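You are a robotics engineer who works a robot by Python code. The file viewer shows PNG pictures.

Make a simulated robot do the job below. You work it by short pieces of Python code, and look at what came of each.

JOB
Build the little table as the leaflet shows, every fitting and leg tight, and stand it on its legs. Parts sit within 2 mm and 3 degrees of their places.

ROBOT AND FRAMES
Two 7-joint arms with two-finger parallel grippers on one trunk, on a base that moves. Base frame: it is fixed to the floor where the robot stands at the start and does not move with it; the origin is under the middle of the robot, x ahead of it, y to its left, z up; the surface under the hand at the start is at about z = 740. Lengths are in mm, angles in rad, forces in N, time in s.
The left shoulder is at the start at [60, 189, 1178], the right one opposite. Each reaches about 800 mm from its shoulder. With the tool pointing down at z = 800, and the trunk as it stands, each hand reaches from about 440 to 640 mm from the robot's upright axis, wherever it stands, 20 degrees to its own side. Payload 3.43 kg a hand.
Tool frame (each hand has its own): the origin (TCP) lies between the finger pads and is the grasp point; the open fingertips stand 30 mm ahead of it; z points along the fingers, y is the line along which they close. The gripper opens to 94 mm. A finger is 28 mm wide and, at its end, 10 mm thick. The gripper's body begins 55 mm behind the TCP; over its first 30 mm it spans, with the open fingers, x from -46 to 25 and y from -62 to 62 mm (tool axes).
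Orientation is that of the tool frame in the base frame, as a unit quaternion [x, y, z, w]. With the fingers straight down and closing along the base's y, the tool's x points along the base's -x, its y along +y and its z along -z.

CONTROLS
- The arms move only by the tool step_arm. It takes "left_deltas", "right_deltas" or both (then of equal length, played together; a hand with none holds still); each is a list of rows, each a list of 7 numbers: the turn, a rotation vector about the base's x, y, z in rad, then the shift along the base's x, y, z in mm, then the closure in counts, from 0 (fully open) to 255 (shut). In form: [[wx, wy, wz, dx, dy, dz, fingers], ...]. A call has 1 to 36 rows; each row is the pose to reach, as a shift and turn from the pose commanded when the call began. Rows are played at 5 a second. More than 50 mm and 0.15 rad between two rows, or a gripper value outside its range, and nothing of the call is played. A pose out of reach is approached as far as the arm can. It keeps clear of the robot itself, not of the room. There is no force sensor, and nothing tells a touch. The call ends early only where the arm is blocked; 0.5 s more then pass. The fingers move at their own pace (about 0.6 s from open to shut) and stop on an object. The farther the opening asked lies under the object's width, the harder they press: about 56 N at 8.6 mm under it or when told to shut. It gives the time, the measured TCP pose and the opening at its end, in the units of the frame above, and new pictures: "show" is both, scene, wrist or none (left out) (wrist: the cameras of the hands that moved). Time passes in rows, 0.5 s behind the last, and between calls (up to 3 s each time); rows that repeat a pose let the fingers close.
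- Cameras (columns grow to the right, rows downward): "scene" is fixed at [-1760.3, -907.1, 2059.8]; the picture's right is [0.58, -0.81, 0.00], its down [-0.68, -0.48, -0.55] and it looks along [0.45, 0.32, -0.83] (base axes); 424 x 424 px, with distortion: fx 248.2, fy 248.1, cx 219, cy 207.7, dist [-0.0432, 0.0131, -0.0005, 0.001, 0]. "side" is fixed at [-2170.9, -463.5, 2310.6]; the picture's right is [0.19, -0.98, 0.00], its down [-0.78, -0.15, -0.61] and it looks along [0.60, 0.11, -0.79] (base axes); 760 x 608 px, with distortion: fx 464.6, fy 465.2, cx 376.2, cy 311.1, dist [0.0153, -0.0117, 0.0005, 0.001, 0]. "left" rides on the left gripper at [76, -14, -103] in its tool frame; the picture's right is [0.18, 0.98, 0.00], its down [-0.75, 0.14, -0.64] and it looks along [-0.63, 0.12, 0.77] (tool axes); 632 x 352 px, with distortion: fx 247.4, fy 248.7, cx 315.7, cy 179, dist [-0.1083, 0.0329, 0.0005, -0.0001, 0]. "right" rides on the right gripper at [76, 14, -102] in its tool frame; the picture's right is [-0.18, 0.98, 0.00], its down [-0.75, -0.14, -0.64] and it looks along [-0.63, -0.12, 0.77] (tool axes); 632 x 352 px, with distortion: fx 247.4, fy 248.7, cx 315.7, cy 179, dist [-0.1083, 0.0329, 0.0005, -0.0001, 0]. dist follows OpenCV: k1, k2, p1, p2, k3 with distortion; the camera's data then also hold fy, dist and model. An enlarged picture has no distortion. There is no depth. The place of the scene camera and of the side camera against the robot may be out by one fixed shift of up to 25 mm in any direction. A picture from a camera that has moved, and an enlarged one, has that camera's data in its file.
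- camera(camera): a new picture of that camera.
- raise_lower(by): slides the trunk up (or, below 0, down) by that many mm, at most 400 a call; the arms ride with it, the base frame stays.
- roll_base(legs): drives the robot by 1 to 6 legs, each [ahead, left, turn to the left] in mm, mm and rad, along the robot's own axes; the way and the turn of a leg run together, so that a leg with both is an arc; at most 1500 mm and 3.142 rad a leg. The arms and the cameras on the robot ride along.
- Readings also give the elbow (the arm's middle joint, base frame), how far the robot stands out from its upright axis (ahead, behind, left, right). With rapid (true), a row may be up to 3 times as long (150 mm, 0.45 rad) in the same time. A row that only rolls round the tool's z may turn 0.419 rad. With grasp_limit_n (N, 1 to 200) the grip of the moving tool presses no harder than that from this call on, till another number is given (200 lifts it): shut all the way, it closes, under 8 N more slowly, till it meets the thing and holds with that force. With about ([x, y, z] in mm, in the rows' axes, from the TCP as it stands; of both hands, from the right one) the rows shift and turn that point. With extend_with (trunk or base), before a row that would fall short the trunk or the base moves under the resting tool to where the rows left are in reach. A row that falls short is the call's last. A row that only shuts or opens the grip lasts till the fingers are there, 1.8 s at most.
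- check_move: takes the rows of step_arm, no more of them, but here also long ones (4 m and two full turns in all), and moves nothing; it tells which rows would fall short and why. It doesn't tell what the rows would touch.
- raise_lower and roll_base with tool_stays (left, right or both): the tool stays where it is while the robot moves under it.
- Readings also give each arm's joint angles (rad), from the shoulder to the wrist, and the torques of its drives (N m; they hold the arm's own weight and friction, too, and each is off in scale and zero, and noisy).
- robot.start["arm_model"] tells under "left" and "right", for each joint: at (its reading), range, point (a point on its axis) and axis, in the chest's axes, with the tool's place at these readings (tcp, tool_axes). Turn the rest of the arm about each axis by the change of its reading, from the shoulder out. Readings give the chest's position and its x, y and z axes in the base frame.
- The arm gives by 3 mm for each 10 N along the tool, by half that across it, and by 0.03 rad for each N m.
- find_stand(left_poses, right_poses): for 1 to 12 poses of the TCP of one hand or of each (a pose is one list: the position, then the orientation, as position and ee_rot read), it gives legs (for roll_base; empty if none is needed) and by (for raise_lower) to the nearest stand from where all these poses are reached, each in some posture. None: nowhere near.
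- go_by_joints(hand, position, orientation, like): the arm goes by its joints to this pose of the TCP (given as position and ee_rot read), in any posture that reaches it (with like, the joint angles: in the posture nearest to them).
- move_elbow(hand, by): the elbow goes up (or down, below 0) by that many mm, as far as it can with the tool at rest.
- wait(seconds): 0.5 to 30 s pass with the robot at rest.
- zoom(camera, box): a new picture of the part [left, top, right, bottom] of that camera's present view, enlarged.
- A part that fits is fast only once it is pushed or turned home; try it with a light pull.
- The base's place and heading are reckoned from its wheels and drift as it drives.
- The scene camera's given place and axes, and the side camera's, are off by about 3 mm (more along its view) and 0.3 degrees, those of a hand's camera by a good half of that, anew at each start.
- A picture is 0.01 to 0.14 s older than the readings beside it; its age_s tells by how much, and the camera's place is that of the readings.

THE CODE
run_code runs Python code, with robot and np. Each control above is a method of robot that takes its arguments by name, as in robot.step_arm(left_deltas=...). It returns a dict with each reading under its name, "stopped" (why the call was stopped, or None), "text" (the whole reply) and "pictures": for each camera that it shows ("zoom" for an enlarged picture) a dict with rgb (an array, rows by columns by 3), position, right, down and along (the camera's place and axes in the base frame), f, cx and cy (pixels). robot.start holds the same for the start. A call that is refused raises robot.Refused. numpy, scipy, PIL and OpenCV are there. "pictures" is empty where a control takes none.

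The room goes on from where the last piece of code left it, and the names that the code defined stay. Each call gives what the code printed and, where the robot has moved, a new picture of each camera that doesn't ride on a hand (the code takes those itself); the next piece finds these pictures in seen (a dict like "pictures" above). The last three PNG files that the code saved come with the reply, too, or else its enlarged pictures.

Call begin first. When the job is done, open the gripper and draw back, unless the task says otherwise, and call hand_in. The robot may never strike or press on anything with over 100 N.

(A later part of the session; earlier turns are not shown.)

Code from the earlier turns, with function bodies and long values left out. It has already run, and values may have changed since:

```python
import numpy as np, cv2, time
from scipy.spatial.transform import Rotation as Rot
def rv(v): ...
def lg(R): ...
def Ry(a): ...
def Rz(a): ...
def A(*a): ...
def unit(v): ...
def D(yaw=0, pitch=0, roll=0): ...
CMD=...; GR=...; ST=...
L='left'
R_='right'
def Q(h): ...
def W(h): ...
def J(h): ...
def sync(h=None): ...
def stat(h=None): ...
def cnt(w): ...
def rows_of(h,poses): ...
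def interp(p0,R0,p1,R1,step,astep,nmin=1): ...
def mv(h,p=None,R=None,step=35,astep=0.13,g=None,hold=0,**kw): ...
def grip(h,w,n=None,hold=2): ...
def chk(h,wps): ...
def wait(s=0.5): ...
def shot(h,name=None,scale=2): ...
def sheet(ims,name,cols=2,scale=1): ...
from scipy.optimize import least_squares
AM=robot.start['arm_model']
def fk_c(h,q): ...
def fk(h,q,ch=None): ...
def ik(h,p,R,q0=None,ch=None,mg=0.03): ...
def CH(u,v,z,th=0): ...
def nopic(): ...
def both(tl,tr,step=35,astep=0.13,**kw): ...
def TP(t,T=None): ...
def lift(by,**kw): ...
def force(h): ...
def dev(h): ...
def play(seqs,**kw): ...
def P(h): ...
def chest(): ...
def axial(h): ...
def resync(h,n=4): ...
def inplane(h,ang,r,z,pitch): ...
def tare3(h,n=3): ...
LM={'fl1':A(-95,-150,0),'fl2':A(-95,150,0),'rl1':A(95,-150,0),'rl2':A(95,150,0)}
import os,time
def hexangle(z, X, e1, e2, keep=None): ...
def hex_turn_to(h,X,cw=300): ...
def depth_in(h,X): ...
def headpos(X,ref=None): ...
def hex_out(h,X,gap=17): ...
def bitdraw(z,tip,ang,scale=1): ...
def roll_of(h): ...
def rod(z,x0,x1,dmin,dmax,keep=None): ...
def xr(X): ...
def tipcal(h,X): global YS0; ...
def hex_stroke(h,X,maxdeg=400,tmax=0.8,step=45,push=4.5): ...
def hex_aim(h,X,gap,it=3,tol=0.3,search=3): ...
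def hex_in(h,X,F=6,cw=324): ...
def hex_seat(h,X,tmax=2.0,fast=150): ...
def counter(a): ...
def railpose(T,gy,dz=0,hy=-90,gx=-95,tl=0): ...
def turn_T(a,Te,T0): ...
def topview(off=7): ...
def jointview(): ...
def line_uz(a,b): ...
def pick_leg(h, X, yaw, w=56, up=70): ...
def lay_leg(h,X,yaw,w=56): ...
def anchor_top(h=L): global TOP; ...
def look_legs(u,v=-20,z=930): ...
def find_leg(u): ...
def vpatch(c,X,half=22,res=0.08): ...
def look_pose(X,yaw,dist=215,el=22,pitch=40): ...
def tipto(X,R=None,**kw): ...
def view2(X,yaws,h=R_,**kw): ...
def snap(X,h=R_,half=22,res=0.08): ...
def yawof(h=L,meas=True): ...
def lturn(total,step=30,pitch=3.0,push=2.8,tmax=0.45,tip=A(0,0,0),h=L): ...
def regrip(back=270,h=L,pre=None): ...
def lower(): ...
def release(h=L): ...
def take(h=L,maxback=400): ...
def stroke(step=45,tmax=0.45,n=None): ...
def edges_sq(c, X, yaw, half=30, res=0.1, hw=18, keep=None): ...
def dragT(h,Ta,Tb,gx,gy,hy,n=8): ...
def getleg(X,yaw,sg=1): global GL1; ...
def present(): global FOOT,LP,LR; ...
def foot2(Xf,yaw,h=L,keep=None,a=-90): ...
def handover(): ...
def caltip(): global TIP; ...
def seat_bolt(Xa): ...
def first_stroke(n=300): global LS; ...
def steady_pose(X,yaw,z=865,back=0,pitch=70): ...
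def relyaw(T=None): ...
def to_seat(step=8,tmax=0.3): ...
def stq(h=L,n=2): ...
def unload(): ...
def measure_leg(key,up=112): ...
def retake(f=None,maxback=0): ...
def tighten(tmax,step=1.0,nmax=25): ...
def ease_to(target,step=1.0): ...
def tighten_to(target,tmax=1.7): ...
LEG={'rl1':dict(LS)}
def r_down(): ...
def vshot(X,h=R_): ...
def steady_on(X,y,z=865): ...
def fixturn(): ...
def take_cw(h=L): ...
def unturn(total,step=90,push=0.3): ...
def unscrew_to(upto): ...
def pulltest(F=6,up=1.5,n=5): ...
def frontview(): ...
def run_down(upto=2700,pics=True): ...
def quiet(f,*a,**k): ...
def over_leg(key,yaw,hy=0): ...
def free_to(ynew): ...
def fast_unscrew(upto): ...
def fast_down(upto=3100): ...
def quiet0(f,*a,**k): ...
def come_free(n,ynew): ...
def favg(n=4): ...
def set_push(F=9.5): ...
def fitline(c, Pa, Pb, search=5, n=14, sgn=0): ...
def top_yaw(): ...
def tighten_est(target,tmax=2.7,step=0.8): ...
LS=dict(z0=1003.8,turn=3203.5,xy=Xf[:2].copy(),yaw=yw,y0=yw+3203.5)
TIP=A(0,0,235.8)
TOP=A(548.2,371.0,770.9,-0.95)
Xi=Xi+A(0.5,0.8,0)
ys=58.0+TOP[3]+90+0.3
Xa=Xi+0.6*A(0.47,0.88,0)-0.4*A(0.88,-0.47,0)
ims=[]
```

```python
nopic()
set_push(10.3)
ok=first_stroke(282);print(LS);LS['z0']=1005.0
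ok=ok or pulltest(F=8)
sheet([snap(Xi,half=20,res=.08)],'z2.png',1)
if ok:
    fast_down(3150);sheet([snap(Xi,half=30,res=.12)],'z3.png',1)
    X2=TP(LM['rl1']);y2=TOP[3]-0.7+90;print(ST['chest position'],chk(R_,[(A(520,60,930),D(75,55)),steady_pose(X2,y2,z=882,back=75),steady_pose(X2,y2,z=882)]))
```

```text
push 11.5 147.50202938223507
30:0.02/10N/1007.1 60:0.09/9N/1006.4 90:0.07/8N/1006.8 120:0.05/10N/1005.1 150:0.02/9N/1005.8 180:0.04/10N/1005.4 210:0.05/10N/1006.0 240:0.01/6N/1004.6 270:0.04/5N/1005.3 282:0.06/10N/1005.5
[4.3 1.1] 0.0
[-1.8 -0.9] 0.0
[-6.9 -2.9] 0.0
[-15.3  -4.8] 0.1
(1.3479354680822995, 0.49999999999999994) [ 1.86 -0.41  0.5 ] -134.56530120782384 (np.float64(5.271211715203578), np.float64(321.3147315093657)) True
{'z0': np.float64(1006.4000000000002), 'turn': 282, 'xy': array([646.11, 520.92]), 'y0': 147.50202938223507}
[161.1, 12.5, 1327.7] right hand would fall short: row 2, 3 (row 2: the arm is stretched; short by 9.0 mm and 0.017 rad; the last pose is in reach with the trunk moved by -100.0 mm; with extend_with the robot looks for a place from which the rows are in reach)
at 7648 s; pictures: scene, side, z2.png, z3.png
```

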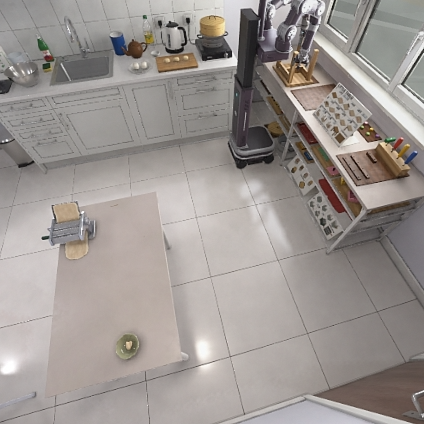

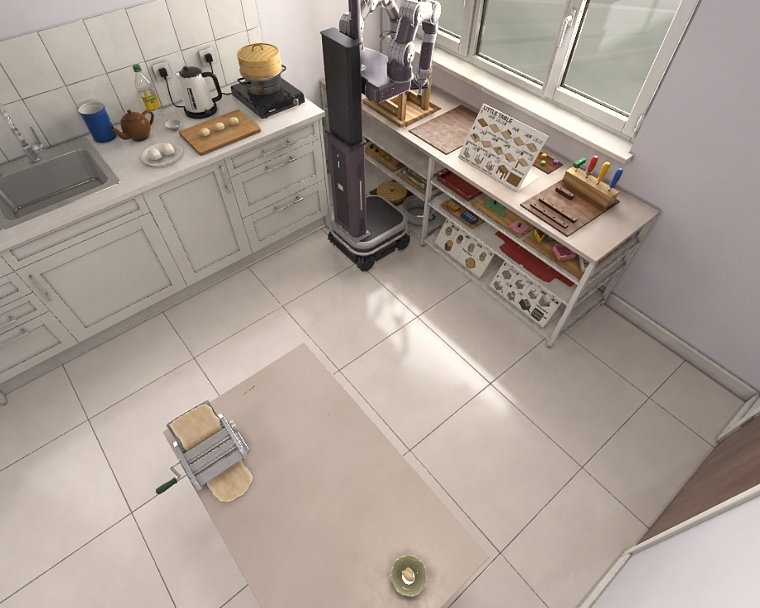

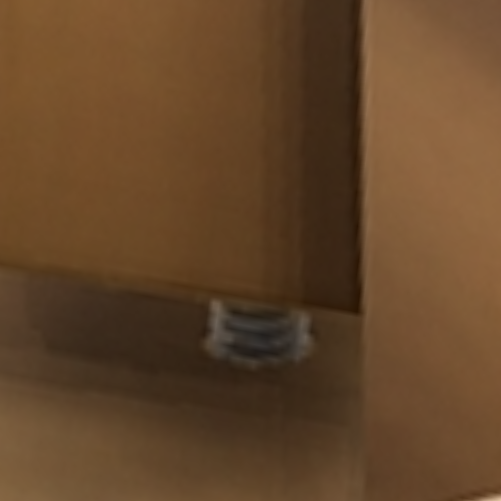

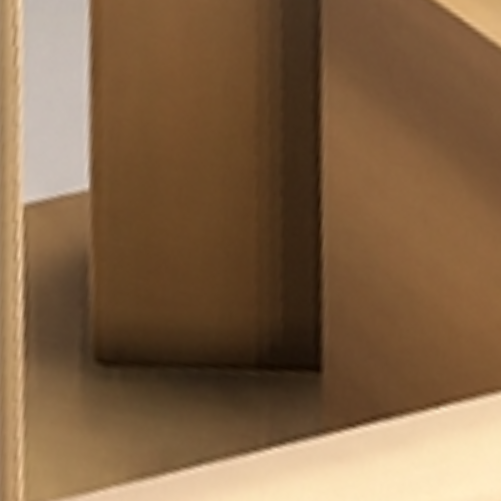

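```python
nopic()
X1=TP(LM['fl1']);y1=TOP[3]+1.5+90
mv(R_,A(445,80,930),D(75,55),step=25,astep=.1);steady_on(X1,y1)
to_seat(step=4,tmax=0.45)
```

```text
resync right [-0.43 -1.75 -0.62] [ 0.05  0.03 -0.15]
steady 35.6 [-0.44  0.71 -0.3 ] [ 1.2 -1.1  1.6]
take w 39.9 dev [1.08 0.3  0.04] F [ 1.6  1.  -2. ] room [288.  39.] q6 0.78
seat at 3206.0 rel 3.6 tq 0.84 39.9
at 7674 s; pictures: scene, side, z1.png
```

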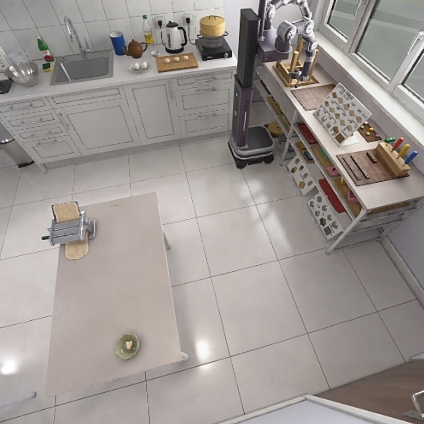

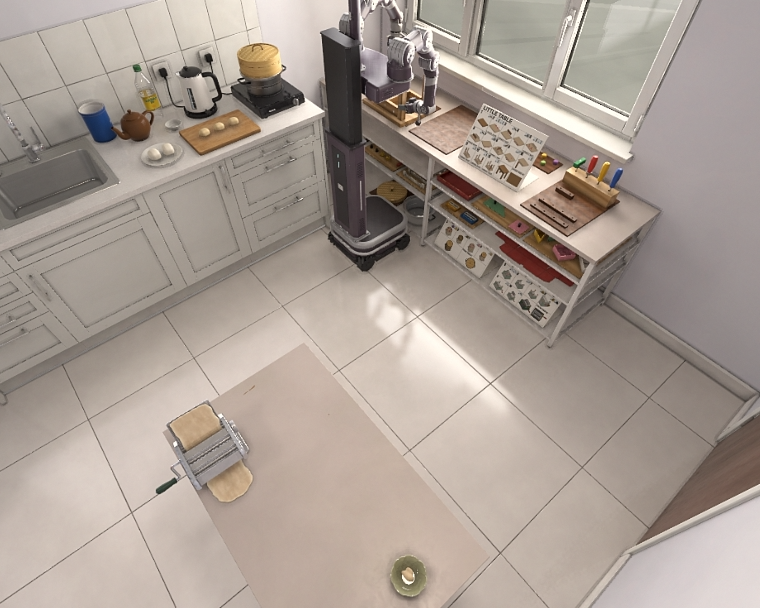

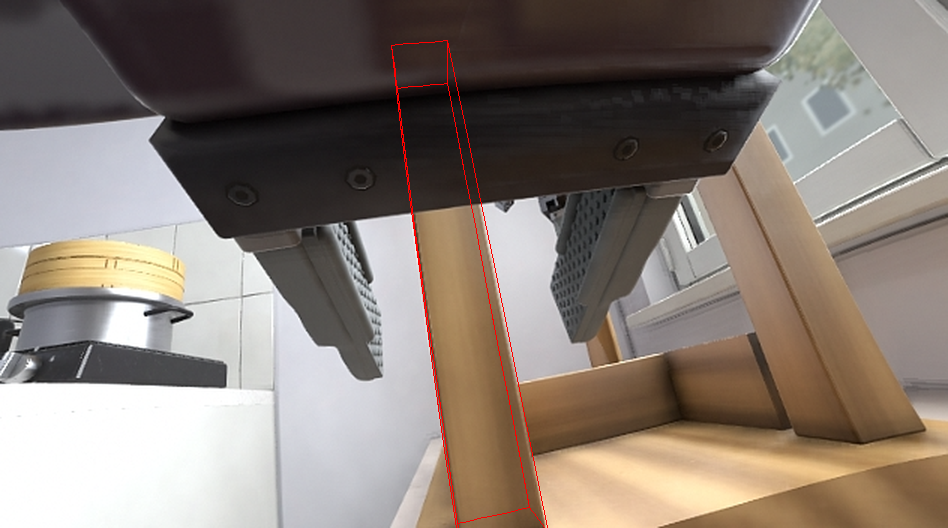

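```python
nopic()
tighten_est(-1.5,tmax=2.05);unload();f=measure_leg('rl2',up=105);LEG['rl2']=dict(LS)
grip(R_,70,hold=3);mv(R_,*steady_pose(X1,y1,back=80),step=15)
def survey():
    global FT
    FT={}
    for k in ('rl2','fl2','fl1','rl1'):
        X=TP(LM[k]);mv(L,A(X[0],X[1],1100),D(0),g=cnt(74),hold=2);FT[k]=quiet0(foot2,X+A(0,0,269),TOP[3],a=90);mv(L,None,D(0))
    def fres(T): return np.concatenate([(TP(LM[k],A(T[0],T[1],770.9,T[2]))-FT[k][0])[:2] for k in FT])
    s=least_squares(fres,A(TOP[0],TOP[1],TOP[3]));print('top from feet',s.x)
    for i,k in enumerate(FT): print(k,FT[k][0].round(1),'off',(-s.fun[2*i:2*i+2]).round(1),'rel yaw %.2f'%(FT[k][1]-s.x[2]))
    return A(s.x[0],s.x[1],770.9,s.x[2])
TOP=survey();print(quiet0(top_yaw))
```

```text
3.3:0.98/39.9 2.8:1.14/39.9 2.3:1.28/39.9 1.7:1.29/39.9 1.5:1.46/40.1 0.9:1.64/40.1 0.3:1.81/40.1 -0.3:1.91/40.1 -0.9:2.12/40.1 [-0.72  0.99 -0.3 ]
unloaded rel -2.4 40.1 0.15
rl2 foot [0.36 0.28] rel yaw -1.31 35.55
top from feet [548.09 372.29  -1.05]
rl2 [ 646.6  521.5 1039.7] off [0.7 0.9] rel yaw -1.06
fl2 [ 455.9  523.9 1038. ] off [-0.  -0.1] rel yaw -0.28
fl1 [ 450.2  223.1 1038.5] off [-0.1 -1. ] rel yaw 2.02
rl1 [ 639.7  220.7 1040.6] off [-0.6  0.2] rel yaw -0.35
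-1.0792250911234007
at 7720 s; pictures: scene, side
```

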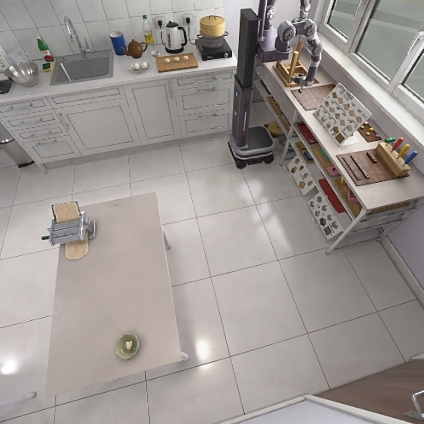

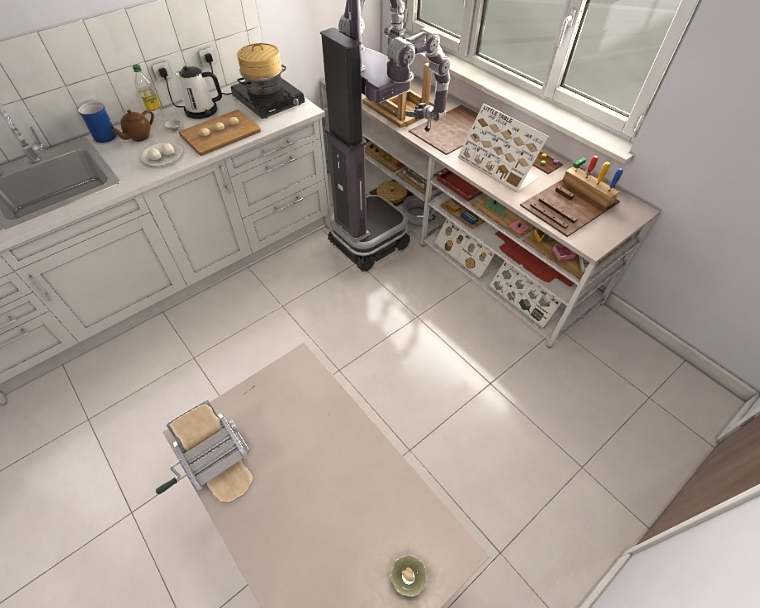

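```python
nopic()
c0,C0=chest();print(c0,ST['stands out'])
pts=fk(L,J(L))[2];print([round(np.linalg.norm(pts[i+1]-pts[i]),1) for i in range(6)],np.round(pts))
print(A(AM[L]['range']).T, A(AM[L]['axis']).round(2))
def grip_frame(h,sx,al,zg,cam='down',dep=22):
    # in the table's frame (z along the legs, origin in the middle of the top's underside)
    sy=1 if h==L else -1;R=D(-90*sy,90-al)
    if cam=='up': R=R@Rz(180)
    return A(sx*95,sy*(150+dep),zg),R
def tabpose(c,phi,yaw=0,zc=45):
    R=Rz(yaw)@Ry(phi);return A(c)-R@A(0,0,zc),R
def handat(T,G): return T[0]+T[1]@G[0],T[1]@G[1]
SEEDS=[[0,.8,.5,1.3,s5,-1.3,s7] for s5 in (-1.5,1.5) for s7 in (-2,0,2)]
def bestik(h,p,R,ch,seeds=SEEDS,mg=0.08):
    b=None
    for s in seeds:
        q,e=ik(h,p,R,s,ch,mg)
        if b is None or e<b[1]: b=(q,e)
        if e<0.5: break
    return b
t0=time.time()
for al in (0,10,20,30):
  for cz in (1100,1200,1300):
    ch=CH(107,150,cz);out=[]
    for name,c,phi in (('start',(548,372,816),0),('end',(550,200,970),-180)):
        T=tabpose(c,phi)
        for h,sx in ((L,-1),(R_,1)):
            q,e=bestik(h,*handat(T,grip_frame(h,sx,al,55)),ch);out.append('%s %s e%.0f q6 %.2f q7 %.2f'%(name,h[0],e,q[5],q[6]))
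    print(al,cz,' | '.join(out))
print(time.time()-t0)
```

```text
[ 108.43  126.53 1327.1 ] [463.0, 251.0, 307.0, 257.0]
[np.float64(100.0), np.float64(158.8), np.float64(162.5), np.float64(93.3), np.float64(183.9), np.float64(70.0)] [[ 166.  317. 1227.]
 [ 167.  317. 1327.]
 [ 218.  325. 1477.]
 [ 365.  349. 1541.]
 [ 435.  361. 1481.]
 [ 520.  374. 1318.]
 [ 520.  374. 1248.]]
[[-2.25 -0.31 -0.45  0.03 -2.86 -2.01 -3.  ]
 [ 2.25  2.71  1.66  2.57  2.86  0.96  3.  ]] [[-0.    0.    1.  ]
 [ 0.57  0.82 -0.  ]
 [ 0.57  0.82 -0.  ]
 [ 0.57  0.82 -0.  ]
 [-0.61  0.42  0.67]
 [ 0.57  0.82 -0.  ]
 [-0.    0.    1.  ]]
0 1100 start l e18 q6 -1.93 q7 0.33 | start r e0 q6 -1.54 q7 0.53 | end l e0 q6 -1.90 q7 -2.36 | end r e0 q6 -1.69 q7 -2.88
0 1200 start l e34 q6 -1.93 q7 0.38 | start r e10 q6 -1.49 q7 0.78 | end l e0 q6 -1.92 q7 -2.32 | end r e0 q6 -1.68 q7 -2.92
0 1300 start l e71 q6 -1.91 q7 0.45 | start r e56 q6 -1.32 q7 0.66 | end l e29 q6 -1.83 q7 -2.31 | end r e0 q6 -1.68 q7 -2.92
10 1100 start l e0 q6 -1.89 q7 0.36 | start r e0 q6 -1.38 q7 0.53 | end l e15 q6 -1.93 q7 -2.45 | end r e0 q6 -1.84 q7 -2.91
10 1200 start l e10 q6 -1.93 q7 0.42 | start r e0 q6 -1.39 q7 0.68 | end l e17 q6 -1.93 q7 -2.40 | end r e0 q6 -1.84 q7 -2.92
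10 1300 start l e51 q6 -1.83 q7 0.44 | start r e40 q6 -1.24 q7 0.71 | end l e43 q6 -1.89 q7 -2.31 | end r e0 q6 -1.84 q7 -2.92
20 1100 start l e0 q6 -1.70 q7 0.33 | start r e0 q6 -1.22 q7 0.56 | end l e38 q6 -1.93 q7 -2.49 | end r e14 q6 -1.93 q7 -2.92
20 1200 start l e0 q6 -1.76 q7 0.37 | start r e0 q6 -1.23 q7 0.61 | end l e40 q6 -1.93 q7 -2.44 | end r e14 q6 -1.85 q7 2.92
20 1300 start l e29 q6 -1.75 q7 0.43 | start r e24 q6 -1.16 q7 0.78 | end l e56 q6 -1.93 q7 -2.29 | end r e14 q6 -1.93 q7 -2.92
30 1100 start l e0 q6 -1.50 q7 0.32 | start r e0 q6 -1.07 q7 0.63 | end l e60 q6 -1.93 q7 -2.11 | end r e22 q6 -1.93 q7 2.92
30 1200 start l e0 q6 -1.49 q7 0.31 | start r e0 q6 -1.07 q7 0.63 | end l e51 q6 -1.93 q7 -1.91 | end r e23 q6 -1.93 q7 2.92
30 1300 start l e8 q6 -1.68 q7 0.44 | start r e11 q6 -1.09 q7 0.89 | end l e73 q6 -1.93 q7 -2.19 | end r e39 q6 -1.93 q7 2.92
35.66838335990906
at 7720 s; pictures: none, as the robot has not moved
```

```python
nopic()
class Arm:
    def __init__(s,h):
        s.h=h;m=AM[h];s.rg=A(m['range']);z=np.zeros(7);p,R,pts=fk_c(h,z);s.R0=R;s.p0=p;s.pts=pts
        s.ax=[]
        for i in range(7):
            d=z.copy();d[i]=1e-4;s.ax.append(unit(lg(fk_c(h,d)[1]@R.T)))
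        s.W=pts[5];s.lw=np.linalg.norm(p-s.W);s.S=pts[1]
        s.n=s.ax[1];s.e=unit(np.cross(s.n,[0,0,1.]))  # plane: e horizontal, z up; positive joint turns z toward e
        c=lambda v: complex(v[2],v@s.e)
        s.l1=c(pts[2]-pts[1]);s.l2=c(pts[3]-pts[2]);s.l3=c(s.W-pts[3])
        s.sg=[np.sign(s.ax[i]@s.n) for i in (1,2,3)]
    def solve(s,p,R,ch,n=25):
        c,C=ch;p=C.T@(p-c);R=C.T@R;Wp=p-s.lw*R[:,2];d=Wp-s.S
        az=np.arctan2(d[1],d[0])-np.arctan2(s.e[1],s.e[0]);az=(az+np.pi)%(2*np.pi)-np.pi;q1=az*np.sign(s.ax[0][2]);w=complex(d[2],np.hypot(d[0],d[1]));out=[]
        for q3 in np.linspace(s.rg[2,0]+.02,s.rg[2,1]-.02,n):
            u=s.l1+s.l2*np.exp(1j*q3*s.sg[1]);a=abs(u);b=abs(s.l3);cs=(abs(w)**2-a*a-b*b)/(2*a*b)
            if abs(cs)>1: continue
            t=np.arccos(cs);f=t+np.angle(u)-np.angle(s.l3);a2=np.angle(w)-np.angle(u+s.l3*np.exp(1j*f))
            q2=a2*s.sg[0];q4=(f-q3*s.sg[1])*s.sg[2]
            R4=rv(s.ax[0]*q1)@rv(s.n*(a2+f));M=R4.T@R@s.R0.T
            z5=s.ax[4];y=s.ax[5];x=np.cross(y,z5);B=np.stack([x,y,z5],1);e=Rot.from_matrix(B.T@M@B).as_euler('ZYZ');s7=np.sign(s.ax[6]@z5)
            for q5,q6,q7 in ((e[0],e[1],e[2]),(e[0]+np.pi,-e[1],e[2]+np.pi)):
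                q=A(q1,q2,q3,q4,(q5+np.pi)%(2*np.pi)-np.pi,q6,(q7*s7+np.pi)%(2*np.pi)-np.pi);mg=np.minimum(q-s.rg[:,0],s.rg[:,1]-q);out.append((mg.min(),int(mg.argmin())+1,q))
        return sorted(out,key=lambda o:-o[0])
ARM={h:Arm(h) for h in (L,R_)}
for h in (L,R_):
    a=ARM[h];print(np.round(a.ax,2),a.lw,a.sg,np.round([a.l1,a.l2,a.l3],1))
    o=a.solve(P(h),Q(h),chest());print(o[0],J(h));p,R,_=fk(h,o[0][2]);print(p-P(h),np.degrees(lg(R@Q(h).T)))
```

```text
[[-0.  0.  1.]
 [ 0.  1. -0.]
 [ 0.  1. -0.]
 [ 0.  1. -0.]
 [ 0. -0. -1.]
 [ 0.  1. -0.]
 [ 0. -0. -1.]] 205.00061221215654 [np.float64(1.0), np.float64(1.0), np.float64(1.0)] [158.8 -0.3j 158.8+34.5j 270.4-35.1j]
(np.float64(0.5625219268342938), 6, array([ 0.15,  0.58,  0.17,  1.99,  0.01,  0.4 , -0.16])) [ 0.16  0.33  0.62  1.71  0.01  0.48 -0.17]
[-0.   -0.02 -0.1 ] [-0.  0.  0.]
[[ 0. -0. -1.]
 [-0.  1. -0.]
 [-0.  1. -0.]
 [-0.  1. -0.]
 [-0.  0.  1.]
 [-0.  1. -0.]
 [-0.  0.  1.]] 205.00061006991012 [np.float64(1.0), np.float64(1.0), np.float64(1.0)] [158.8 -0.2j 158.8+34.4j 270.4-35.j ]
(np.float64(0.7837862679474477), 6, array([ 0.05,  1.69,  0.34,  1.23, -1.58, -1.22, -0.13])) [ 0.04  1.51  0.77  0.87 -1.61 -1.23 -0.02]
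[ 0.02 -0.48  0.03] [ 0. -0.  0.]
at 7720 s; pictures: none, as the robot has not moved
```

```python
nopic()
def marg(c,phi,ch,sxl,al=0,zg=50,cam='up',yaw=0,det=False):
    T=tabpose(c,phi,yaw);o=[]
    for h,sx in ((L,sxl),(R_,-sxl)):
        s=ARM[h].solve(*handat(T,grip_frame(h,sx,al,zg,cam)),ch,n=14);o.append(s[0] if s else (-9,0,None))
    return o
def fm(o): return '/'.join('%5.2f(%d)'%(m,j) for m,j,q in o)
t0=time.time()
for cam,sgn,name in (('up',1,'B'),('down',-1,'A')):
  for sxl in (1,-1):
    best=[]
    for du in (350,390,430,470,510):
        for dz in (-100,-180,-260,-340):
            for dv in (-40,0,40):
                ch=CH(107,150,1200);ms=[marg((107+du,150+dv,1200+dz),sgn*ph,ch,sxl,cam=cam) for ph in (0,45,90,135,180)]
                best.append((round(min(min(m[0] for m in o) for o in ms),2),du,dv,dz,fm(ms[0]),fm(ms[-1])))
    best.sort(reverse=True);print(name,'left starts on','rear' if sxl>0 else 'front')
    for b in best[:4]: print('  ',b)
print(time.time()-t0)
```

```text
B left starts on rear
   (np.float64(0.19), 350, 40, -260, ' 0.22(7)/ 0.19(7)', ' 0.45(5)/ 0.35(6)')
   (np.float64(0.18), 470, 0, -180, ' 0.19(6)/ 0.22(6)', ' 0.39(6)/ 0.18(6)')
   (np.float64(0.18), 430, 0, -100, ' 0.20(6)/ 0.19(6)', ' 0.39(6)/ 0.20(6)')
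   (np.float64(0.18), 430, 0, -180, ' 0.22(6)/ 0.18(7)', ' 0.45(6)/ 0.22(6)')
B left starts on front
   (np.float64(0.19), 430, 0, -100, ' 0.20(6)/ 0.20(6)', ' 0.21(6)/ 0.38(6)')
   (np.float64(0.19), 350, -40, -260, ' 0.19(7)/ 0.22(6)', ' 0.36(6)/ 0.44(5)')
   (np.float64(0.18), 470, 0, -180, ' 0.23(6)/ 0.18(6)', ' 0.18(6)/ 0.39(6)')
   (np.float64(0.18), 390, 0, -100, ' 0.18(3)/ 0.23(6)', ' 0.24(6)/ 0.43(6)')
A left starts on rear
   (np.float64(0.19), 430, 0, -100, ' 0.20(6)/ 0.37(6)', ' 0.21(6)/ 0.20(6)')
   (np.float64(0.19), 350, -40, -260, ' 0.36(6)/ 0.44(5)', ' 0.19(7)/ 0.22(6)')
   (np.float64(0.18), 470, 0, -180, ' 0.19(6)/ 0.38(6)', ' 0.23(7)/ 0.18(6)')
   (np.float64(0.17), 470, 0, -100, ' 0.18(6)/ 0.33(6)', ' 0.21(7)/ 0.17(6)')
A left starts on front
   (np.float64(0.19), 350, 40, -260, ' 0.44(5)/ 0.35(6)', ' 0.23(7)/ 0.19(7)')
   (np.float64(0.18), 470, 0, -180, ' 0.39(6)/ 0.18(6)', ' 0.18(6)/ 0.22(6)')
   (np.float64(0.18), 430, 0, -100, ' 0.38(6)/ 0.20(6)', ' 0.21(6)/ 0.20(6)')
   (np.float64(0.17), 430, 0, -180, ' 0.45(6)/ 0.22(6)', ' 0.23(6)/ 0.17(7)')
15.048222303390503
at 7720 s; pictures: none, as the robot has not moved
```

```python
nopic()
print('END on mat, B, left ends on front leg')
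for al in (0,-5,-10):
  for uc,vc,yw in ((560,340,0),(565,350,0),(560,340,5),(570,345,10)):
    print(al,uc,vc,yw,[ (cz,fm(marg((uc,vc,970),180,CH(107,150,cz),1,al=al,yaw=yw))) for cz in (1050,1150,1250)])
print('START centre, B, left on rear leg')
for al in (0,-5):
  for uc,vc in ((500,190),(540,190),(540,150),(560,190)):
    print(al,uc,vc,[ (cz,fm(marg((uc,vc,818),0,CH(107,150,cz),1,al=al))) for cz in (1000,1100,1200)])
print('START here, left on front leg')
for cam in ('up','down'):
  for al in (0,5,10):
    print(cam,al,[ (cz,fm(marg((548,372,816),0,CH(107,150,cz),-1,al=al,cam=cam,zg=55))) for cz in (950,1025,1100,1175)])
```

```text
END on mat, B, left ends on front leg
0 560 340 0 [(1050, '-0.02(6)/ 0.44(6)'), (1150, ' 0.05(6)/ 0.44(6)'), (1250, ' 0.03(6)/ 0.44(6)')]
0 565 350 0 [(1050, '-0.05(6)/ 0.45(6)'), (1150, ' 0.01(6)/ 0.45(6)'), (1250, '-0.02(6)/ 0.45(6)')]
0 560 340 5 [(1050, ' 0.06(6)/ 0.39(6)'), (1150, ' 0.14(6)/ 0.39(6)'), (1250, ' 0.14(6)/-9.00(0)')]
0 570 345 10 [(1050, ' 0.12(6)/ 0.33(6)'), (1150, ' 0.21(6)/-9.00(0)'), (1250, ' 0.22(6)/-9.00(0)')]
-5 560 340 0 [(1050, ' 0.04(6)/ 0.50(6)'), (1150, ' 0.13(6)/ 0.51(6)'), (1250, ' 0.13(6)/ 0.51(6)')]
-5 565 350 0 [(1050, ' 0.01(6)/ 0.52(6)'), (1150, ' 0.09(6)/ 0.52(6)'), (1250, ' 0.08(6)/ 0.52(6)')]
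-5 560 340 5 [(1050, ' 0.13(6)/ 0.45(6)'), (1150, ' 0.22(6)/ 0.46(6)'), (1250, ' 0.24(6)/ 0.43(4)')]
-5 570 345 10 [(1050, ' 0.19(6)/ 0.38(6)'), (1150, ' 0.28(6)/ 0.37(4)'), (1250, ' 0.31(6)/-9.00(0)')]
-10 560 340 0 [(1050, ' 0.10(6)/ 0.57(6)'), (1150, ' 0.20(6)/ 0.58(6)'), (1250, ' 0.22(6)/ 0.58(6)')]
-10 565 350 0 [(1050, ' 0.07(6)/ 0.58(6)'), (1150, ' 0.17(6)/ 0.59(6)'), (1250, ' 0.18(6)/ 0.59(6)')]
-10 560 340 5 [(1050, ' 0.19(6)/ 0.51(6)'), (1150, ' 0.30(6)/ 0.52(6)'), (1250, ' 0.33(6)/ 0.50(3)')]
-10 570 345 10 [(1050, ' 0.25(6)/ 0.42(6)'), (1150, ' 0.35(6)/ 0.43(6)'), (1250, ' 0.39(6)/-9.00(0)')]
START centre, B, left on rear leg
0 500 190 [(1000, ' 0.20(6)/ 0.05(7)'), (1100, ' 0.19(6)/ 0.09(7)'), (1200, '-9.00(0)/ 0.03(7)')]
0 540 190 [(1000, ' 0.15(6)/ 0.14(7)'), (1100, ' 0.11(6)/ 0.10(7)'), (1200, '-9.00(0)/ 0.09(7)')]
0 540 150 [(1000, ' 0.22(6)/ 0.18(3)'), (1100, ' 0.20(6)/ 0.16(7)'), (1200, '-9.00(0)/ 0.10(4)')]
0 560 190 [(1000, ' 0.13(6)/ 0.18(3)'), (1100, '-9.00(0)/ 0.18(7)'), (1200, '-9.00(0)/ 0.13(4)')]
-5 500 190 [(1000, ' 0.13(6)/ 0.06(7)'), (1100, ' 0.11(6)/ 0.09(7)'), (1200, '-9.00(0)/ 0.07(7)')]
-5 540 190 [(1000, ' 0.09(6)/ 0.12(7)'), (1100, '-9.00(0)/ 0.12(7)'), (1200, '-9.00(0)/ 0.10(4)')]
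-5 540 150 [(1000, ' 0.15(6)/ 0.15(6)'), (1100, ' 0.12(6)/ 0.14(6)'), (1200, '-9.00(0)/ 0.15(7)')]
-5 560 190 [(1000, ' 0.07(6)/ 0.18(3)'), (1100, '-9.00(0)/ 0.18(3)'), (1200, '-9.00(0)/ 0.15(7)')]
START here, left on front leg
up 0 [(950, '-0.06(6)/ 0.48(6)'), (1025, '-0.03(6)/ 0.48(6)'), (1100, '-0.07(6)/ 0.48(6)'), (1175, '-9.00(0)/ 0.34(3)')]
up 5 [(950, ' 0.00(6)/ 0.55(6)'), (1025, ' 0.05(6)/ 0.53(4)'), (1100, ' 0.04(6)/ 0.48(7)'), (1175, '-9.00(0)/ 0.50(3)')]
up 10 [(950, ' 0.08(6)/ 0.61(6)'), (1025, ' 0.13(6)/ 0.58(7)'), (1100, ' 0.14(6)/ 0.49(4)'), (1175, ' 0.02(6)/ 0.50(7)')]
down 0 [(950, '-0.06(6)/ 0.48(6)'), (1025, '-0.03(6)/ 0.48(6)'), (1100, '-0.07(6)/ 0.48(6)'), (1175, '-9.00(0)/ 0.34(3)')]
down 5 [(950, ' 0.00(6)/ 0.55(6)'), (1025, ' 0.05(6)/ 0.55(6)'), (1100, ' 0.04(6)/ 0.55(6)'), (1175, '-9.00(0)/ 0.50(3)')]
down 10 [(950, ' 0.08(6)/ 0.62(6)'), (1025, ' 0.13(6)/ 0.62(6)'), (1100, ' 0.14(6)/ 0.62(6)'), (1175, ' 0.02(6)/ 0.54(4)')]
at 7720 s; pictures: none, as the robot has not moved
```

```python
nopic()
def marg(c,phi,ch,sxl,al=0,zg=50,cam='up',yaw=0,dep=-10):
    T=tabpose(c,phi,yaw);o=[]
    for h,sx in ((L,sxl),(R_,-sxl)):
        s=ARM[h].solve(*handat(T,grip_frame(h,sx,al,zg,cam,dep)),ch,n=14);o.append(s[0] if s else (-9,0,None))
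    return o
print('X: END on mat')
for al in (0,-4):
  for uc,vc,yw in ((562,345,0),(562,345,3),(565,350,6)):
    print(al,uc,vc,yw,[ (cz,fm(marg((uc,vc,970),180,CH(107,145,cz),1,al=al,yaw=yw))) for cz in (1100,1175,1250)])
print('X: START')
for uc,vc,yw in ((520,185,0),(540,185,0),(560,185,0),(540,185,4),(560,185,4)):
    print(uc,vc,yw,[ (cz,fm(marg((uc,vc,818),0,CH(107,145,cz),1,yaw=yw))) for cz in (975,1050,1125)])
print('Y: START here')
for al in (0,4):
    print(al,[ (cz,fm(marg((548,372,816),0,CH(107,145,cz),-1,al=al,yaw=-1))) for cz in (975,1050,1125)])
print('Y: END centre')
for al in (0,4):
  for uc,vc,yw in ((560,185,0),(560,185,4)):
    print(al,uc,vc,yw,[ (cz,fm(marg((uc,vc,970),180,CH(107,145,cz),-1,al=al,yaw=yw))) for cz in (1100,1175,1250)])
for sxl in (1,-1):
  for du,dz in ((400,-150),(430,-150),(430,-220),(460,-150)):
    print(sxl,du,dz,[fm(marg((107+du,185,1200+dz),ph,CH(107,145,1200),sxl)) for ph in (0,45,90,135,180)])
```

```text
X: END on mat
0 562 345 0 [(1100, ' 0.08(6)/ 0.50(6)'), (1175, ' 0.11(6)/ 0.49(6)'), (1250, ' 0.10(6)/ 0.49(6)')]
0 562 345 3 [(1100, ' 0.13(6)/ 0.47(6)'), (1175, ' 0.17(6)/ 0.46(6)'), (1250, ' 0.16(6)/ 0.44(4)')]
0 565 350 6 [(1100, ' 0.16(6)/ 0.44(6)'), (1175, ' 0.20(6)/ 0.44(6)'), (1250, ' 0.20(6)/-9.00(0)')]
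-4 562 345 0 [(1100, ' 0.13(6)/ 0.55(6)'), (1175, ' 0.18(6)/ 0.54(6)'), (1250, ' 0.17(6)/ 0.54(6)')]
-4 562 345 3 [(1100, ' 0.18(6)/ 0.52(6)'), (1175, ' 0.23(6)/ 0.52(6)'), (1250, ' 0.23(6)/ 0.50(3)')]
-4 565 350 6 [(1100, ' 0.21(6)/ 0.49(6)'), (1175, ' 0.27(6)/ 0.49(6)'), (1250, ' 0.27(6)/-9.00(0)')]
X: START
520 185 0 [(975, ' 0.22(6)/ 0.08(7)'), (1050, ' 0.23(6)/ 0.09(7)'), (1125, ' 0.20(6)/ 0.09(7)')]
540 185 0 [(975, ' 0.21(6)/ 0.14(7)'), (1050, ' 0.21(6)/ 0.06(7)'), (1125, ' 0.16(6)/ 0.07(7)')]
560 185 0 [(975, ' 0.19(6)/ 0.18(3)'), (1050, ' 0.18(6)/ 0.13(7)'), (1125, '-9.00(0)/ 0.15(7)')]
540 185 4 [(975, ' 0.25(6)/ 0.18(3)'), (1050, ' 0.26(6)/ 0.14(7)'), (1125, ' 0.24(6)/ 0.17(7)')]
560 185 4 [(975, ' 0.24(6)/ 0.21(7)'), (1050, ' 0.24(6)/ 0.18(3)'), (1125, ' 0.20(6)/ 0.17(7)')]
Y: START here
0 [(975, ' 0.02(6)/ 0.54(6)'), (1050, ' 0.04(6)/ 0.49(7)'), (1125, '-0.01(6)/ 0.48(4)')]
4 [(975, ' 0.07(6)/ 0.57(7)'), (1050, ' 0.11(6)/ 0.49(7)'), (1125, ' 0.07(6)/ 0.46(7)')]
Y: END centre
0 560 185 0 [(1100, ' 0.18(6)/ 0.44(6)'), (1175, ' 0.19(6)/ 0.47(6)'), (1250, '-9.00(0)/ 0.48(6)')]
0 560 185 4 [(1100, ' 0.24(6)/ 0.40(6)'), (1175, ' 0.24(6)/ 0.44(6)'), (1250, ' 0.22(6)/ 0.45(6)')]
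4 560 185 0 [(1100, ' 0.14(6)/ 0.38(6)'), (1175, ' 0.13(6)/ 0.40(6)'), (1250, '-9.00(0)/ 0.41(6)')]
4 560 185 4 [(1100, ' 0.18(6)/ 0.34(6)'), (1175, ' 0.19(6)/ 0.37(6)'), (1250, ' 0.16(6)/ 0.37(6)')]
1 400 -150 [' 0.23(6)/ 0.06(7)', ' 0.27(6)/ 0.40(6)', ' 0.36(6)/ 0.34(6)', ' 0.46(6)/ 0.32(6)', ' 0.47(4)/ 0.33(6)']
1 430 -150 [' 0.21(6)/ 0.14(7)', ' 0.24(6)/ 0.39(6)', ' 0.32(6)/ 0.33(6)', ' 0.41(6)/ 0.31(6)', ' 0.43(6)/ 0.31(6)']
1 430 -220 [' 0.21(6)/ 0.06(7)', ' 0.23(6)/ 0.44(6)', ' 0.31(6)/ 0.36(6)', ' 0.41(6)/ 0.33(6)', ' 0.46(6)/ 0.32(6)']
1 460 -150 [' 0.18(6)/ 0.18(3)', ' 0.21(6)/ 0.36(6)', ' 0.28(6)/ 0.31(6)', ' 0.36(6)/ 0.29(6)', ' 0.38(6)/ 0.30(6)']
-1 400 -150 [' 0.14(7)/ 0.32(6)', ' 0.35(6)/ 0.36(6)', ' 0.25(6)/ 0.42(6)', ' 0.23(6)/ 0.50(3)', ' 0.24(6)/ 0.51(4)']
-1 430 -150 [' 0.18(3)/ 0.31(6)', ' 0.32(6)/ 0.33(6)', ' 0.23(6)/ 0.39(6)', ' 0.20(6)/ 0.46(6)', ' 0.21(6)/ 0.47(6)']
-1 430 -220 [' 0.16(7)/ 0.32(6)', ' 0.37(6)/ 0.33(6)', ' 0.28(6)/ 0.38(6)', ' 0.23(6)/ 0.47(6)', ' 0.21(6)/ 0.50(6)']
-1 460 -150 [' 0.21(6)/ 0.29(6)', ' 0.28(6)/ 0.31(6)', ' 0.21(6)/ 0.36(6)', ' 0.18(6)/ 0.43(6)', ' 0.18(6)/ 0.44(6)']
at 7720 s; pictures: none, as the robot has not moved
```

```python
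nopic()
mv(L,A(560,420,1110),D(0));
mv(R_,A(500,70,920),D(50,55),astep=.1);mv(R_,*inplane(R_,12,380,950,45),astep=.1);r_down()
mv(R_,A(500,60,1110),D(10),g=cnt(74));X=FT['fl1'][0]
mv(R_,A(X[0],X[1],1105),D(0),hold=2);resync(R_);mv(R_,A(X[0],X[1],1100),D(0),hold=2)
ims=[];FR=foot2(X,FT['fl1'][1],h=R_,keep=ims,a=-90);mv(R_,None,D(0));print(FR,FT['fl1'])
X=FT['rl2'][0];mv(L,A(X[0],X[1],1100),D(0),g=cnt(74),hold=2);resync(L);mv(L,A(X[0],X[1],1100),D(0),hold=2)
FL=foot2(X,FT['rl2'][1],keep=ims,a=90);mv(L,None,D(0));print(FL);stat();sheet(ims,'z1.png',4,scale=.8)
```

```text
resync right [0.55 0.84 0.75] [-0.06 -0.29  0.27]
right p [530.77  -8.76 989.  ] err [-0.89  0.19 -1.  ] rerr [-0.1   0.21 -0.16] w 70.0 q [-0.14  0.75  0.59  1.56 -0.01  0.24  0.02]
resync right [-0.09  1.1  -0.17] [-0.19  0.17  0.  ]
foot2 [0.8  2.41 2.59] [0.01 0.01] 0.59 0.96
(array([ 451.03,  225.49, 1041.09]), np.float64(0.7777927194897982)) (array([ 450.23,  223.08, 1038.5 ]), np.float64(0.9650512744949549))
resync left [ 1.08  0.13 -0.17] [-0.23  0.03  0.04]
foot2 [ 0.19 -0.29 -0.52] [0.57 0.57] -2.05 -1.87
(array([ 646.74,  521.16, 1039.21]), np.float64(-1.9610549419833463))
left p [ 645.84  521.6  1101.  ] err [-0.71  0.15  1.  ] rerr [-0.21 -0.09  0.26] w 74.1 q [ 0.4   0.92  0.32  1.    0.    0.9  -0.4 ]
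right p [ 449.72  221.17 1099.5 ] err [-0.52 -1.91 -0.5 ] rerr [-0.19  0.17 -0.21] w 73.6 q [-0.78  0.53  0.48  1.6  -0.    0.53  0.79]
base [101.9  124.82  -0.  ] chest z 1330.6 t 7751.3
at 7751 s; pictures: scene, side, z1.png
```

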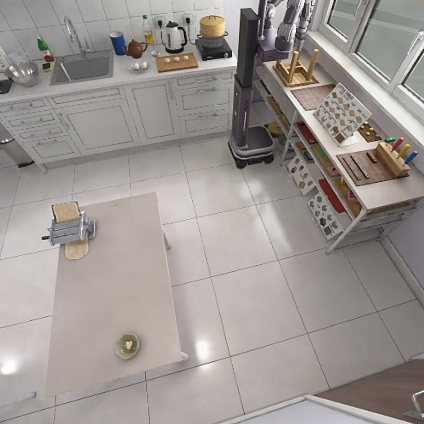

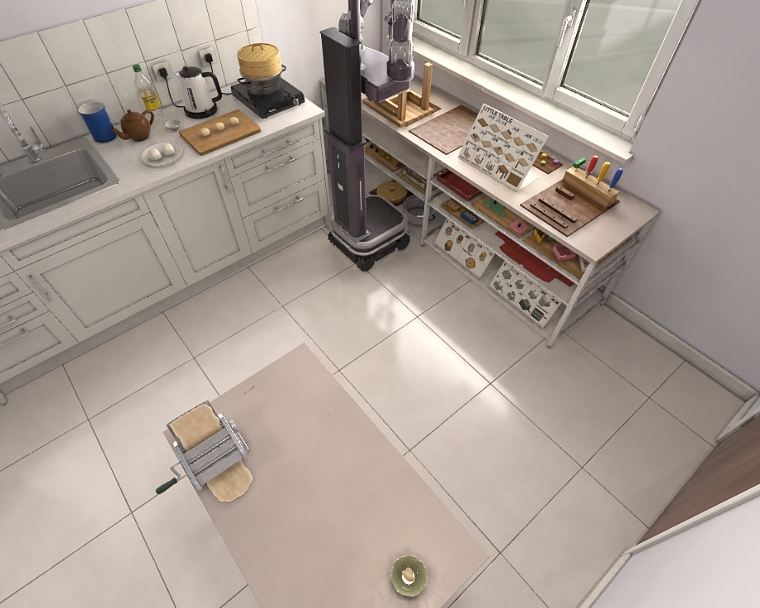

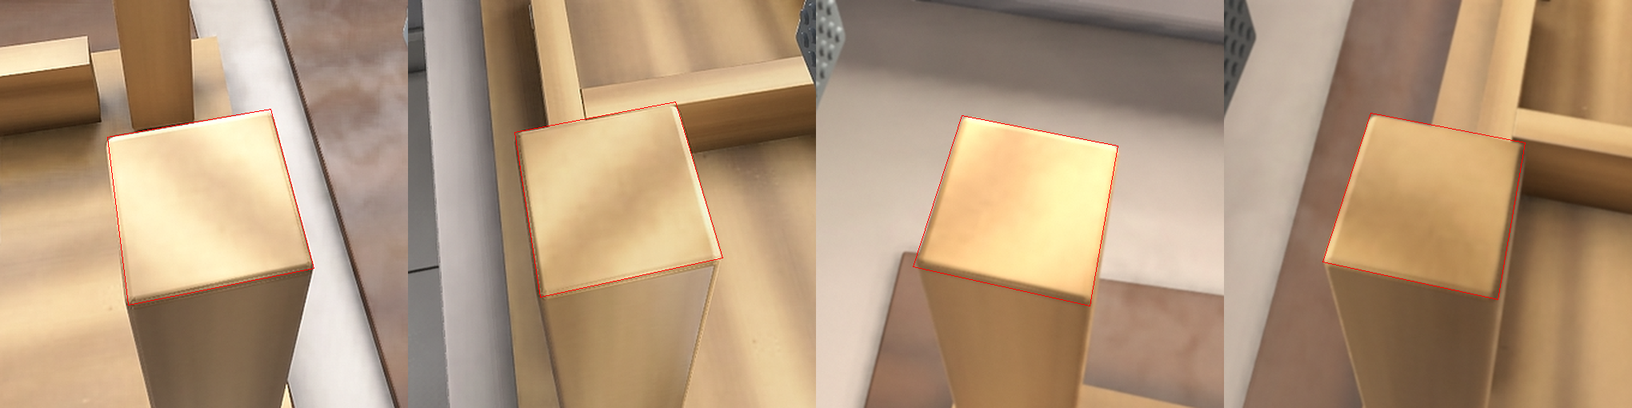

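```python
nopic()
pl=A(FL[0][0],FL[0][1],996.);pr=A(FR[0][0]-0.3,FR[0][1]-1,997.);Rl=D(FL[1]);Rr=D(FR[1])
both([(pl+A(0,0,104),Rl)],[(pr+A(0,0,104),Rr)]);tare3(L,2);tare3(R_,2)
lift(-50);wait(.5);print(force(L).round(1),force(R_).round(1),P(L),P(R_))
lift(-40);wait(1);sync();resync(L);resync(R_)
both([(pl,Rl),(pl,Rl)],[(pr,Rr),(pr,Rr)],step=8);tare3(L,3);tare3(R_,3);stat()
def grip2(w,hold=6):
    play({h:[(*CMD[h],cnt(w))]*hold for h in (L,R_)});return W(L),W(R_)
print(grip2(0),dev(L),dev(R_),force(L).round(1),force(R_).round(1))
T_now=(TOP[:3].copy(),Rz(TOP[3]))
GG={h:(T_now[1].T@(CMD[h][0]-T_now[0]),T_now[1].T@CMD[h][1]) for h in (L,R_)}
def tpath(Ts,step=15,astep=0.05):
    p0,R0=T_now;s=[]
    for p,R in Ts: s+=interp(p0,R0,A(p),R,step,astep);p0,R0=A(p),R
    return s
def tchk(Ts,step=40,astep=.13):
    s=tpath(Ts,step,astep);return robot.check_move(**{h+'_deltas':rows_of(h,[(*handat(T,GG[h]),GR[h]) for T in s]) for h in (L,R_)})['text']
def tmove(Ts,step=15,astep=0.05,hold=2,**kw):
    global T_now
    s=tpath(Ts,step,astep);s+=[s[-1]]*hold
    r=play({h:[(*handat(T,GG[h]),GR[h]) for T in s] for h in (L,R_)},**kw);T_now=s[-1];return r
def tstat(): print('F',force(L).round(1),force(R_).round(1),'dev',dev(L).round(1),dev(R_).round(1),'rot',[np.degrees(lg(Q(h)@CMD[h][1].T)).round(1) for h in (L,R_)],'w',W(L),W(R_),'chest',ST['chest position'][2])
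T_up=(TOP[:3]+A(0,0,28),Rz(TOP[3]));T_over=(A(548,188,799),Rz(4));T_dn=(A(548,188,773),Rz(4))
print(tchk([T_up,T_over,T_dn]))
```

```text
[-1.1 -0.5  0.2] [-0.3 -0.1  0.3] [ 646.74  520.24 1050.5 ] [ 451.45  223.26 1051.2 ]
resync left [0.42 0.47 0.75] [-0.06  0.07 -0.  ]
resync right [-1.09  0.23  0.63] [-0.03 -0.07 -0.  ]
left p [646.04 520.82 996.5 ] err [-0.69 -0.35  0.5 ] rerr [ 0.15 -0.07  0.01] w 74.1 q [ 0.4   0.94  0.35  0.97 -0.    0.87 -0.43]
right p [451.   225.74 996.5 ] err [ 0.27  1.25 -0.5 ] rerr [-0.24  0.27  0.2 ] w 73.6 q [-0.79  0.58  0.47  1.58  0.    0.51  0.77]
base [101.9  124.82  -0.  ] chest z 1244.1 t 7763.9
(40.4, 40.0) [-0.4   0.35 -0.5 ] [0.39 0.26 0.7 ] [ 0.4 -3.   1.2] [-0.3  3.   0.1]
every row is in reach
at 7766 s; pictures: scene, side
```

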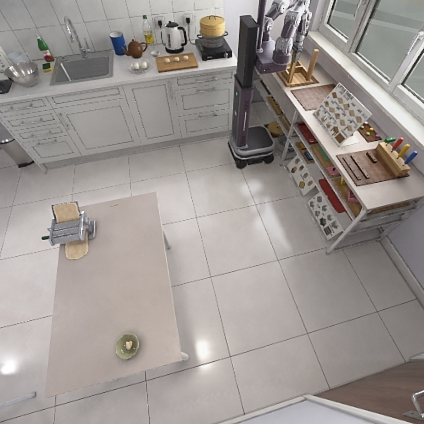

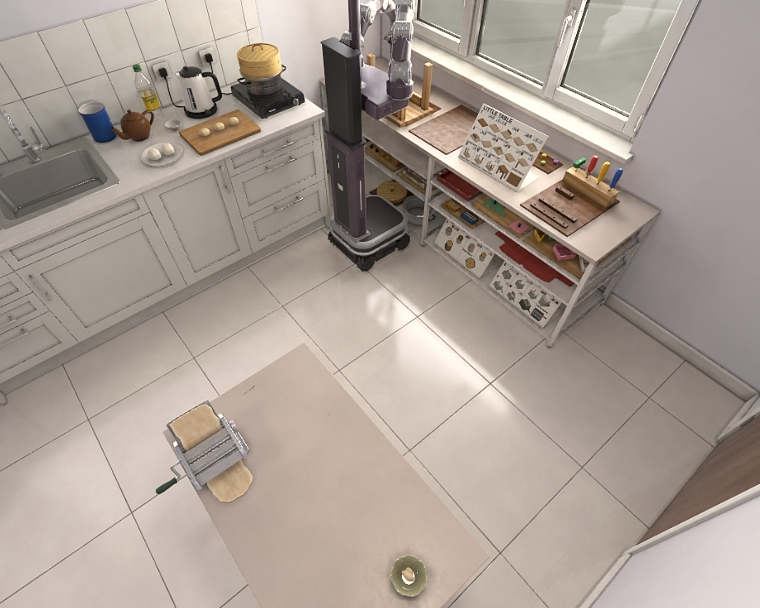

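```python
nopic()
a0=shot(L);b0=shot(R_)
for dz in (5,10,15):
    tmove([(TOP[:3]+A(0,0,dz),Rz(TOP[3]))],step=2.5,hold=2);tstat()
wait(3);tstat();a1=shot(L);b1=shot(R_)
sheet([a0,b0,a1,b1],'z1.png',2)
```

```text
F [-5.2 -3.7 14.4] [-1.  -0.2 15. ] dev [-0.3  0.4 -5.5] [ 0.5  0.2 -4.2] rot [array([0.1, 0. , 0. ]), array([-0.2, -0.1, -0. ])] w 40.4 40.0 chest 1243.0
F [-4.8 -3.2 21. ] [ 1.1 -2.4 15.6] dev [ 0.2  0.8 -6.8] [ 0.7  1.  -5.4] rot [array([0.3, 0.6, 0.1]), array([0.1, 0.7, 0.1])] w 40.4 40.0 chest 1242.9
F [-8.1 -3.6 22. ] [ 1.2 -2.7 16.6] dev [-0.4  0.9 -8.1] [ 0.4  0.5 -6.6] rot [array([0.7, 0.9, 0.1]), array([0.6, 1.2, 0.1])] w 39.8 40.0 chest 1242.8
F [-3.5 -1.8 22.1] [ 0.1 -1.5 16.4] dev [ 1.5  0.1 -7.5] [ 2.6  0.4 -5.8] rot [array([-0.7, -1. , -0.1]), array([-0.8, -0.7, -0. ])] w 40.3 40.0 chest 1242.7
at 7773 s; pictures: scene, side, z1.png
```

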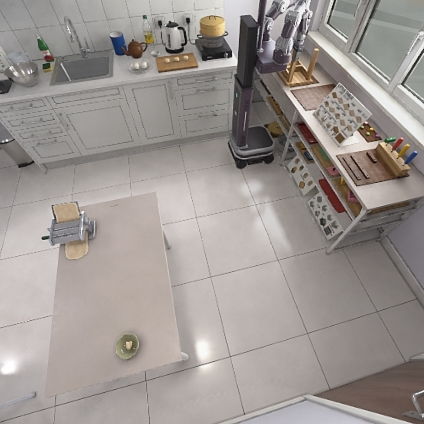

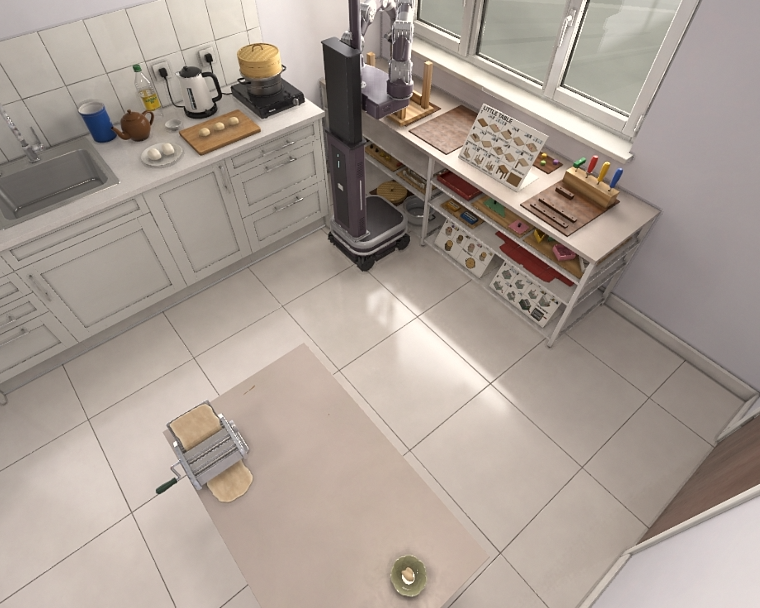

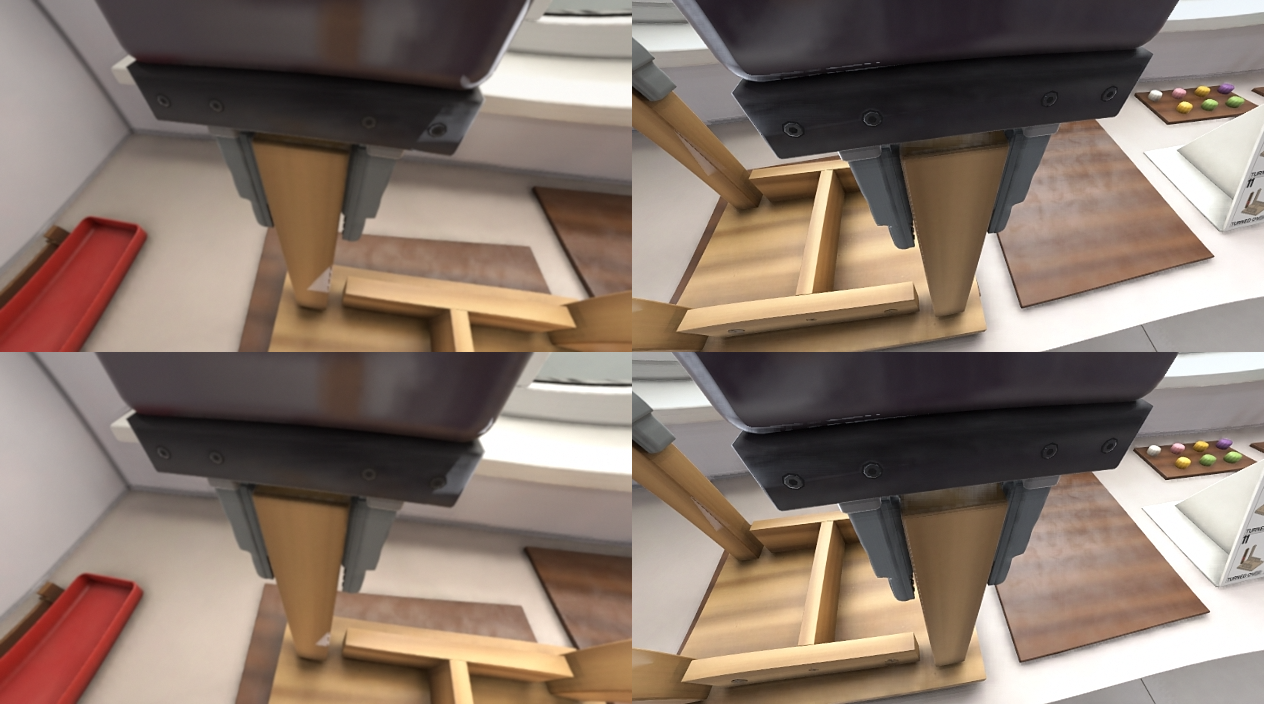

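```python
nopic()
a2=shot(L);b2=shot(R_);t2=ST['clock'];tstat()
for k in range(3): wait(0.5);tstat()
a3=shot(L);b3=shot(R_);t3=ST['clock']
tmove([(TOP[:3]+A(0,0,3),Rz(TOP[3]))],step=2.5,hold=2);tstat();print(t2,t3)
cr=lambda c,x0:cv2.resize(c['rgb'][120:200,x0:x0+130],None,fx=3.5,fy=3.5,interpolation=cv2.INTER_CUBIC)
sheet([cr(c,235) for c in (a0,a1,a2,a3)]+[cr(c,255) for c in (b0,b1,b2,b3)],'z1.png',4)
```

```text
F [-3.5 -1.8 22.1] [ 0.1 -1.5 16.4] dev [ 1.5  0.1 -7.5] [ 2.6  0.4 -5.8] rot [array([-0.7, -1. , -0.1]), array([-0.8, -0.7, -0. ])] w 40.3 40.0 chest 1242.7
F [-0.3 -0.7 17.2] [-2.7 -0.4 14.9] dev [ 1.7  0.2 -7.2] [ 2.8  0.6 -5.6] rot [array([-0.8, -1.2, -0.3]), array([-0.9, -0.9, -0. ])] w 40.3 40.0 chest 1242.7
F [-7.6 -3.7 22.2] [-0.1 -3.2 16.6] dev [-0.9  0.2 -5.8] [ 1.8  1.3 -5.6] rot [array([ 0.6,  0.6, -0.1]), array([ 0.6,  1.1, -0. ])] w 39.5 40.0 chest 1243.2
F [-8.4 -5.4 18.3] [-1.7  3.4 17.6] dev [ 0.4  0.8 -6.7] [ 2.   1.6 -5.2] rot [array([ 0.4,  0.2, -0.1]), array([ 0.4,  0.6, -0. ])] w 39.9 40.0 chest 1243.3
F [-2.9 -1.6  6.6] [-3.3  3.2 -0.6] dev [ 1.   0.5 -1.4] [2.8 0.8 1.7] rot [array([-0. ,  0.4, -0.1]), array([-0. ,  0.6, -0.2])] w 40.0 39.7 chest 1243.5
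7772.3 7777.6
at 7779 s; pictures: scene, side, z1.png
```

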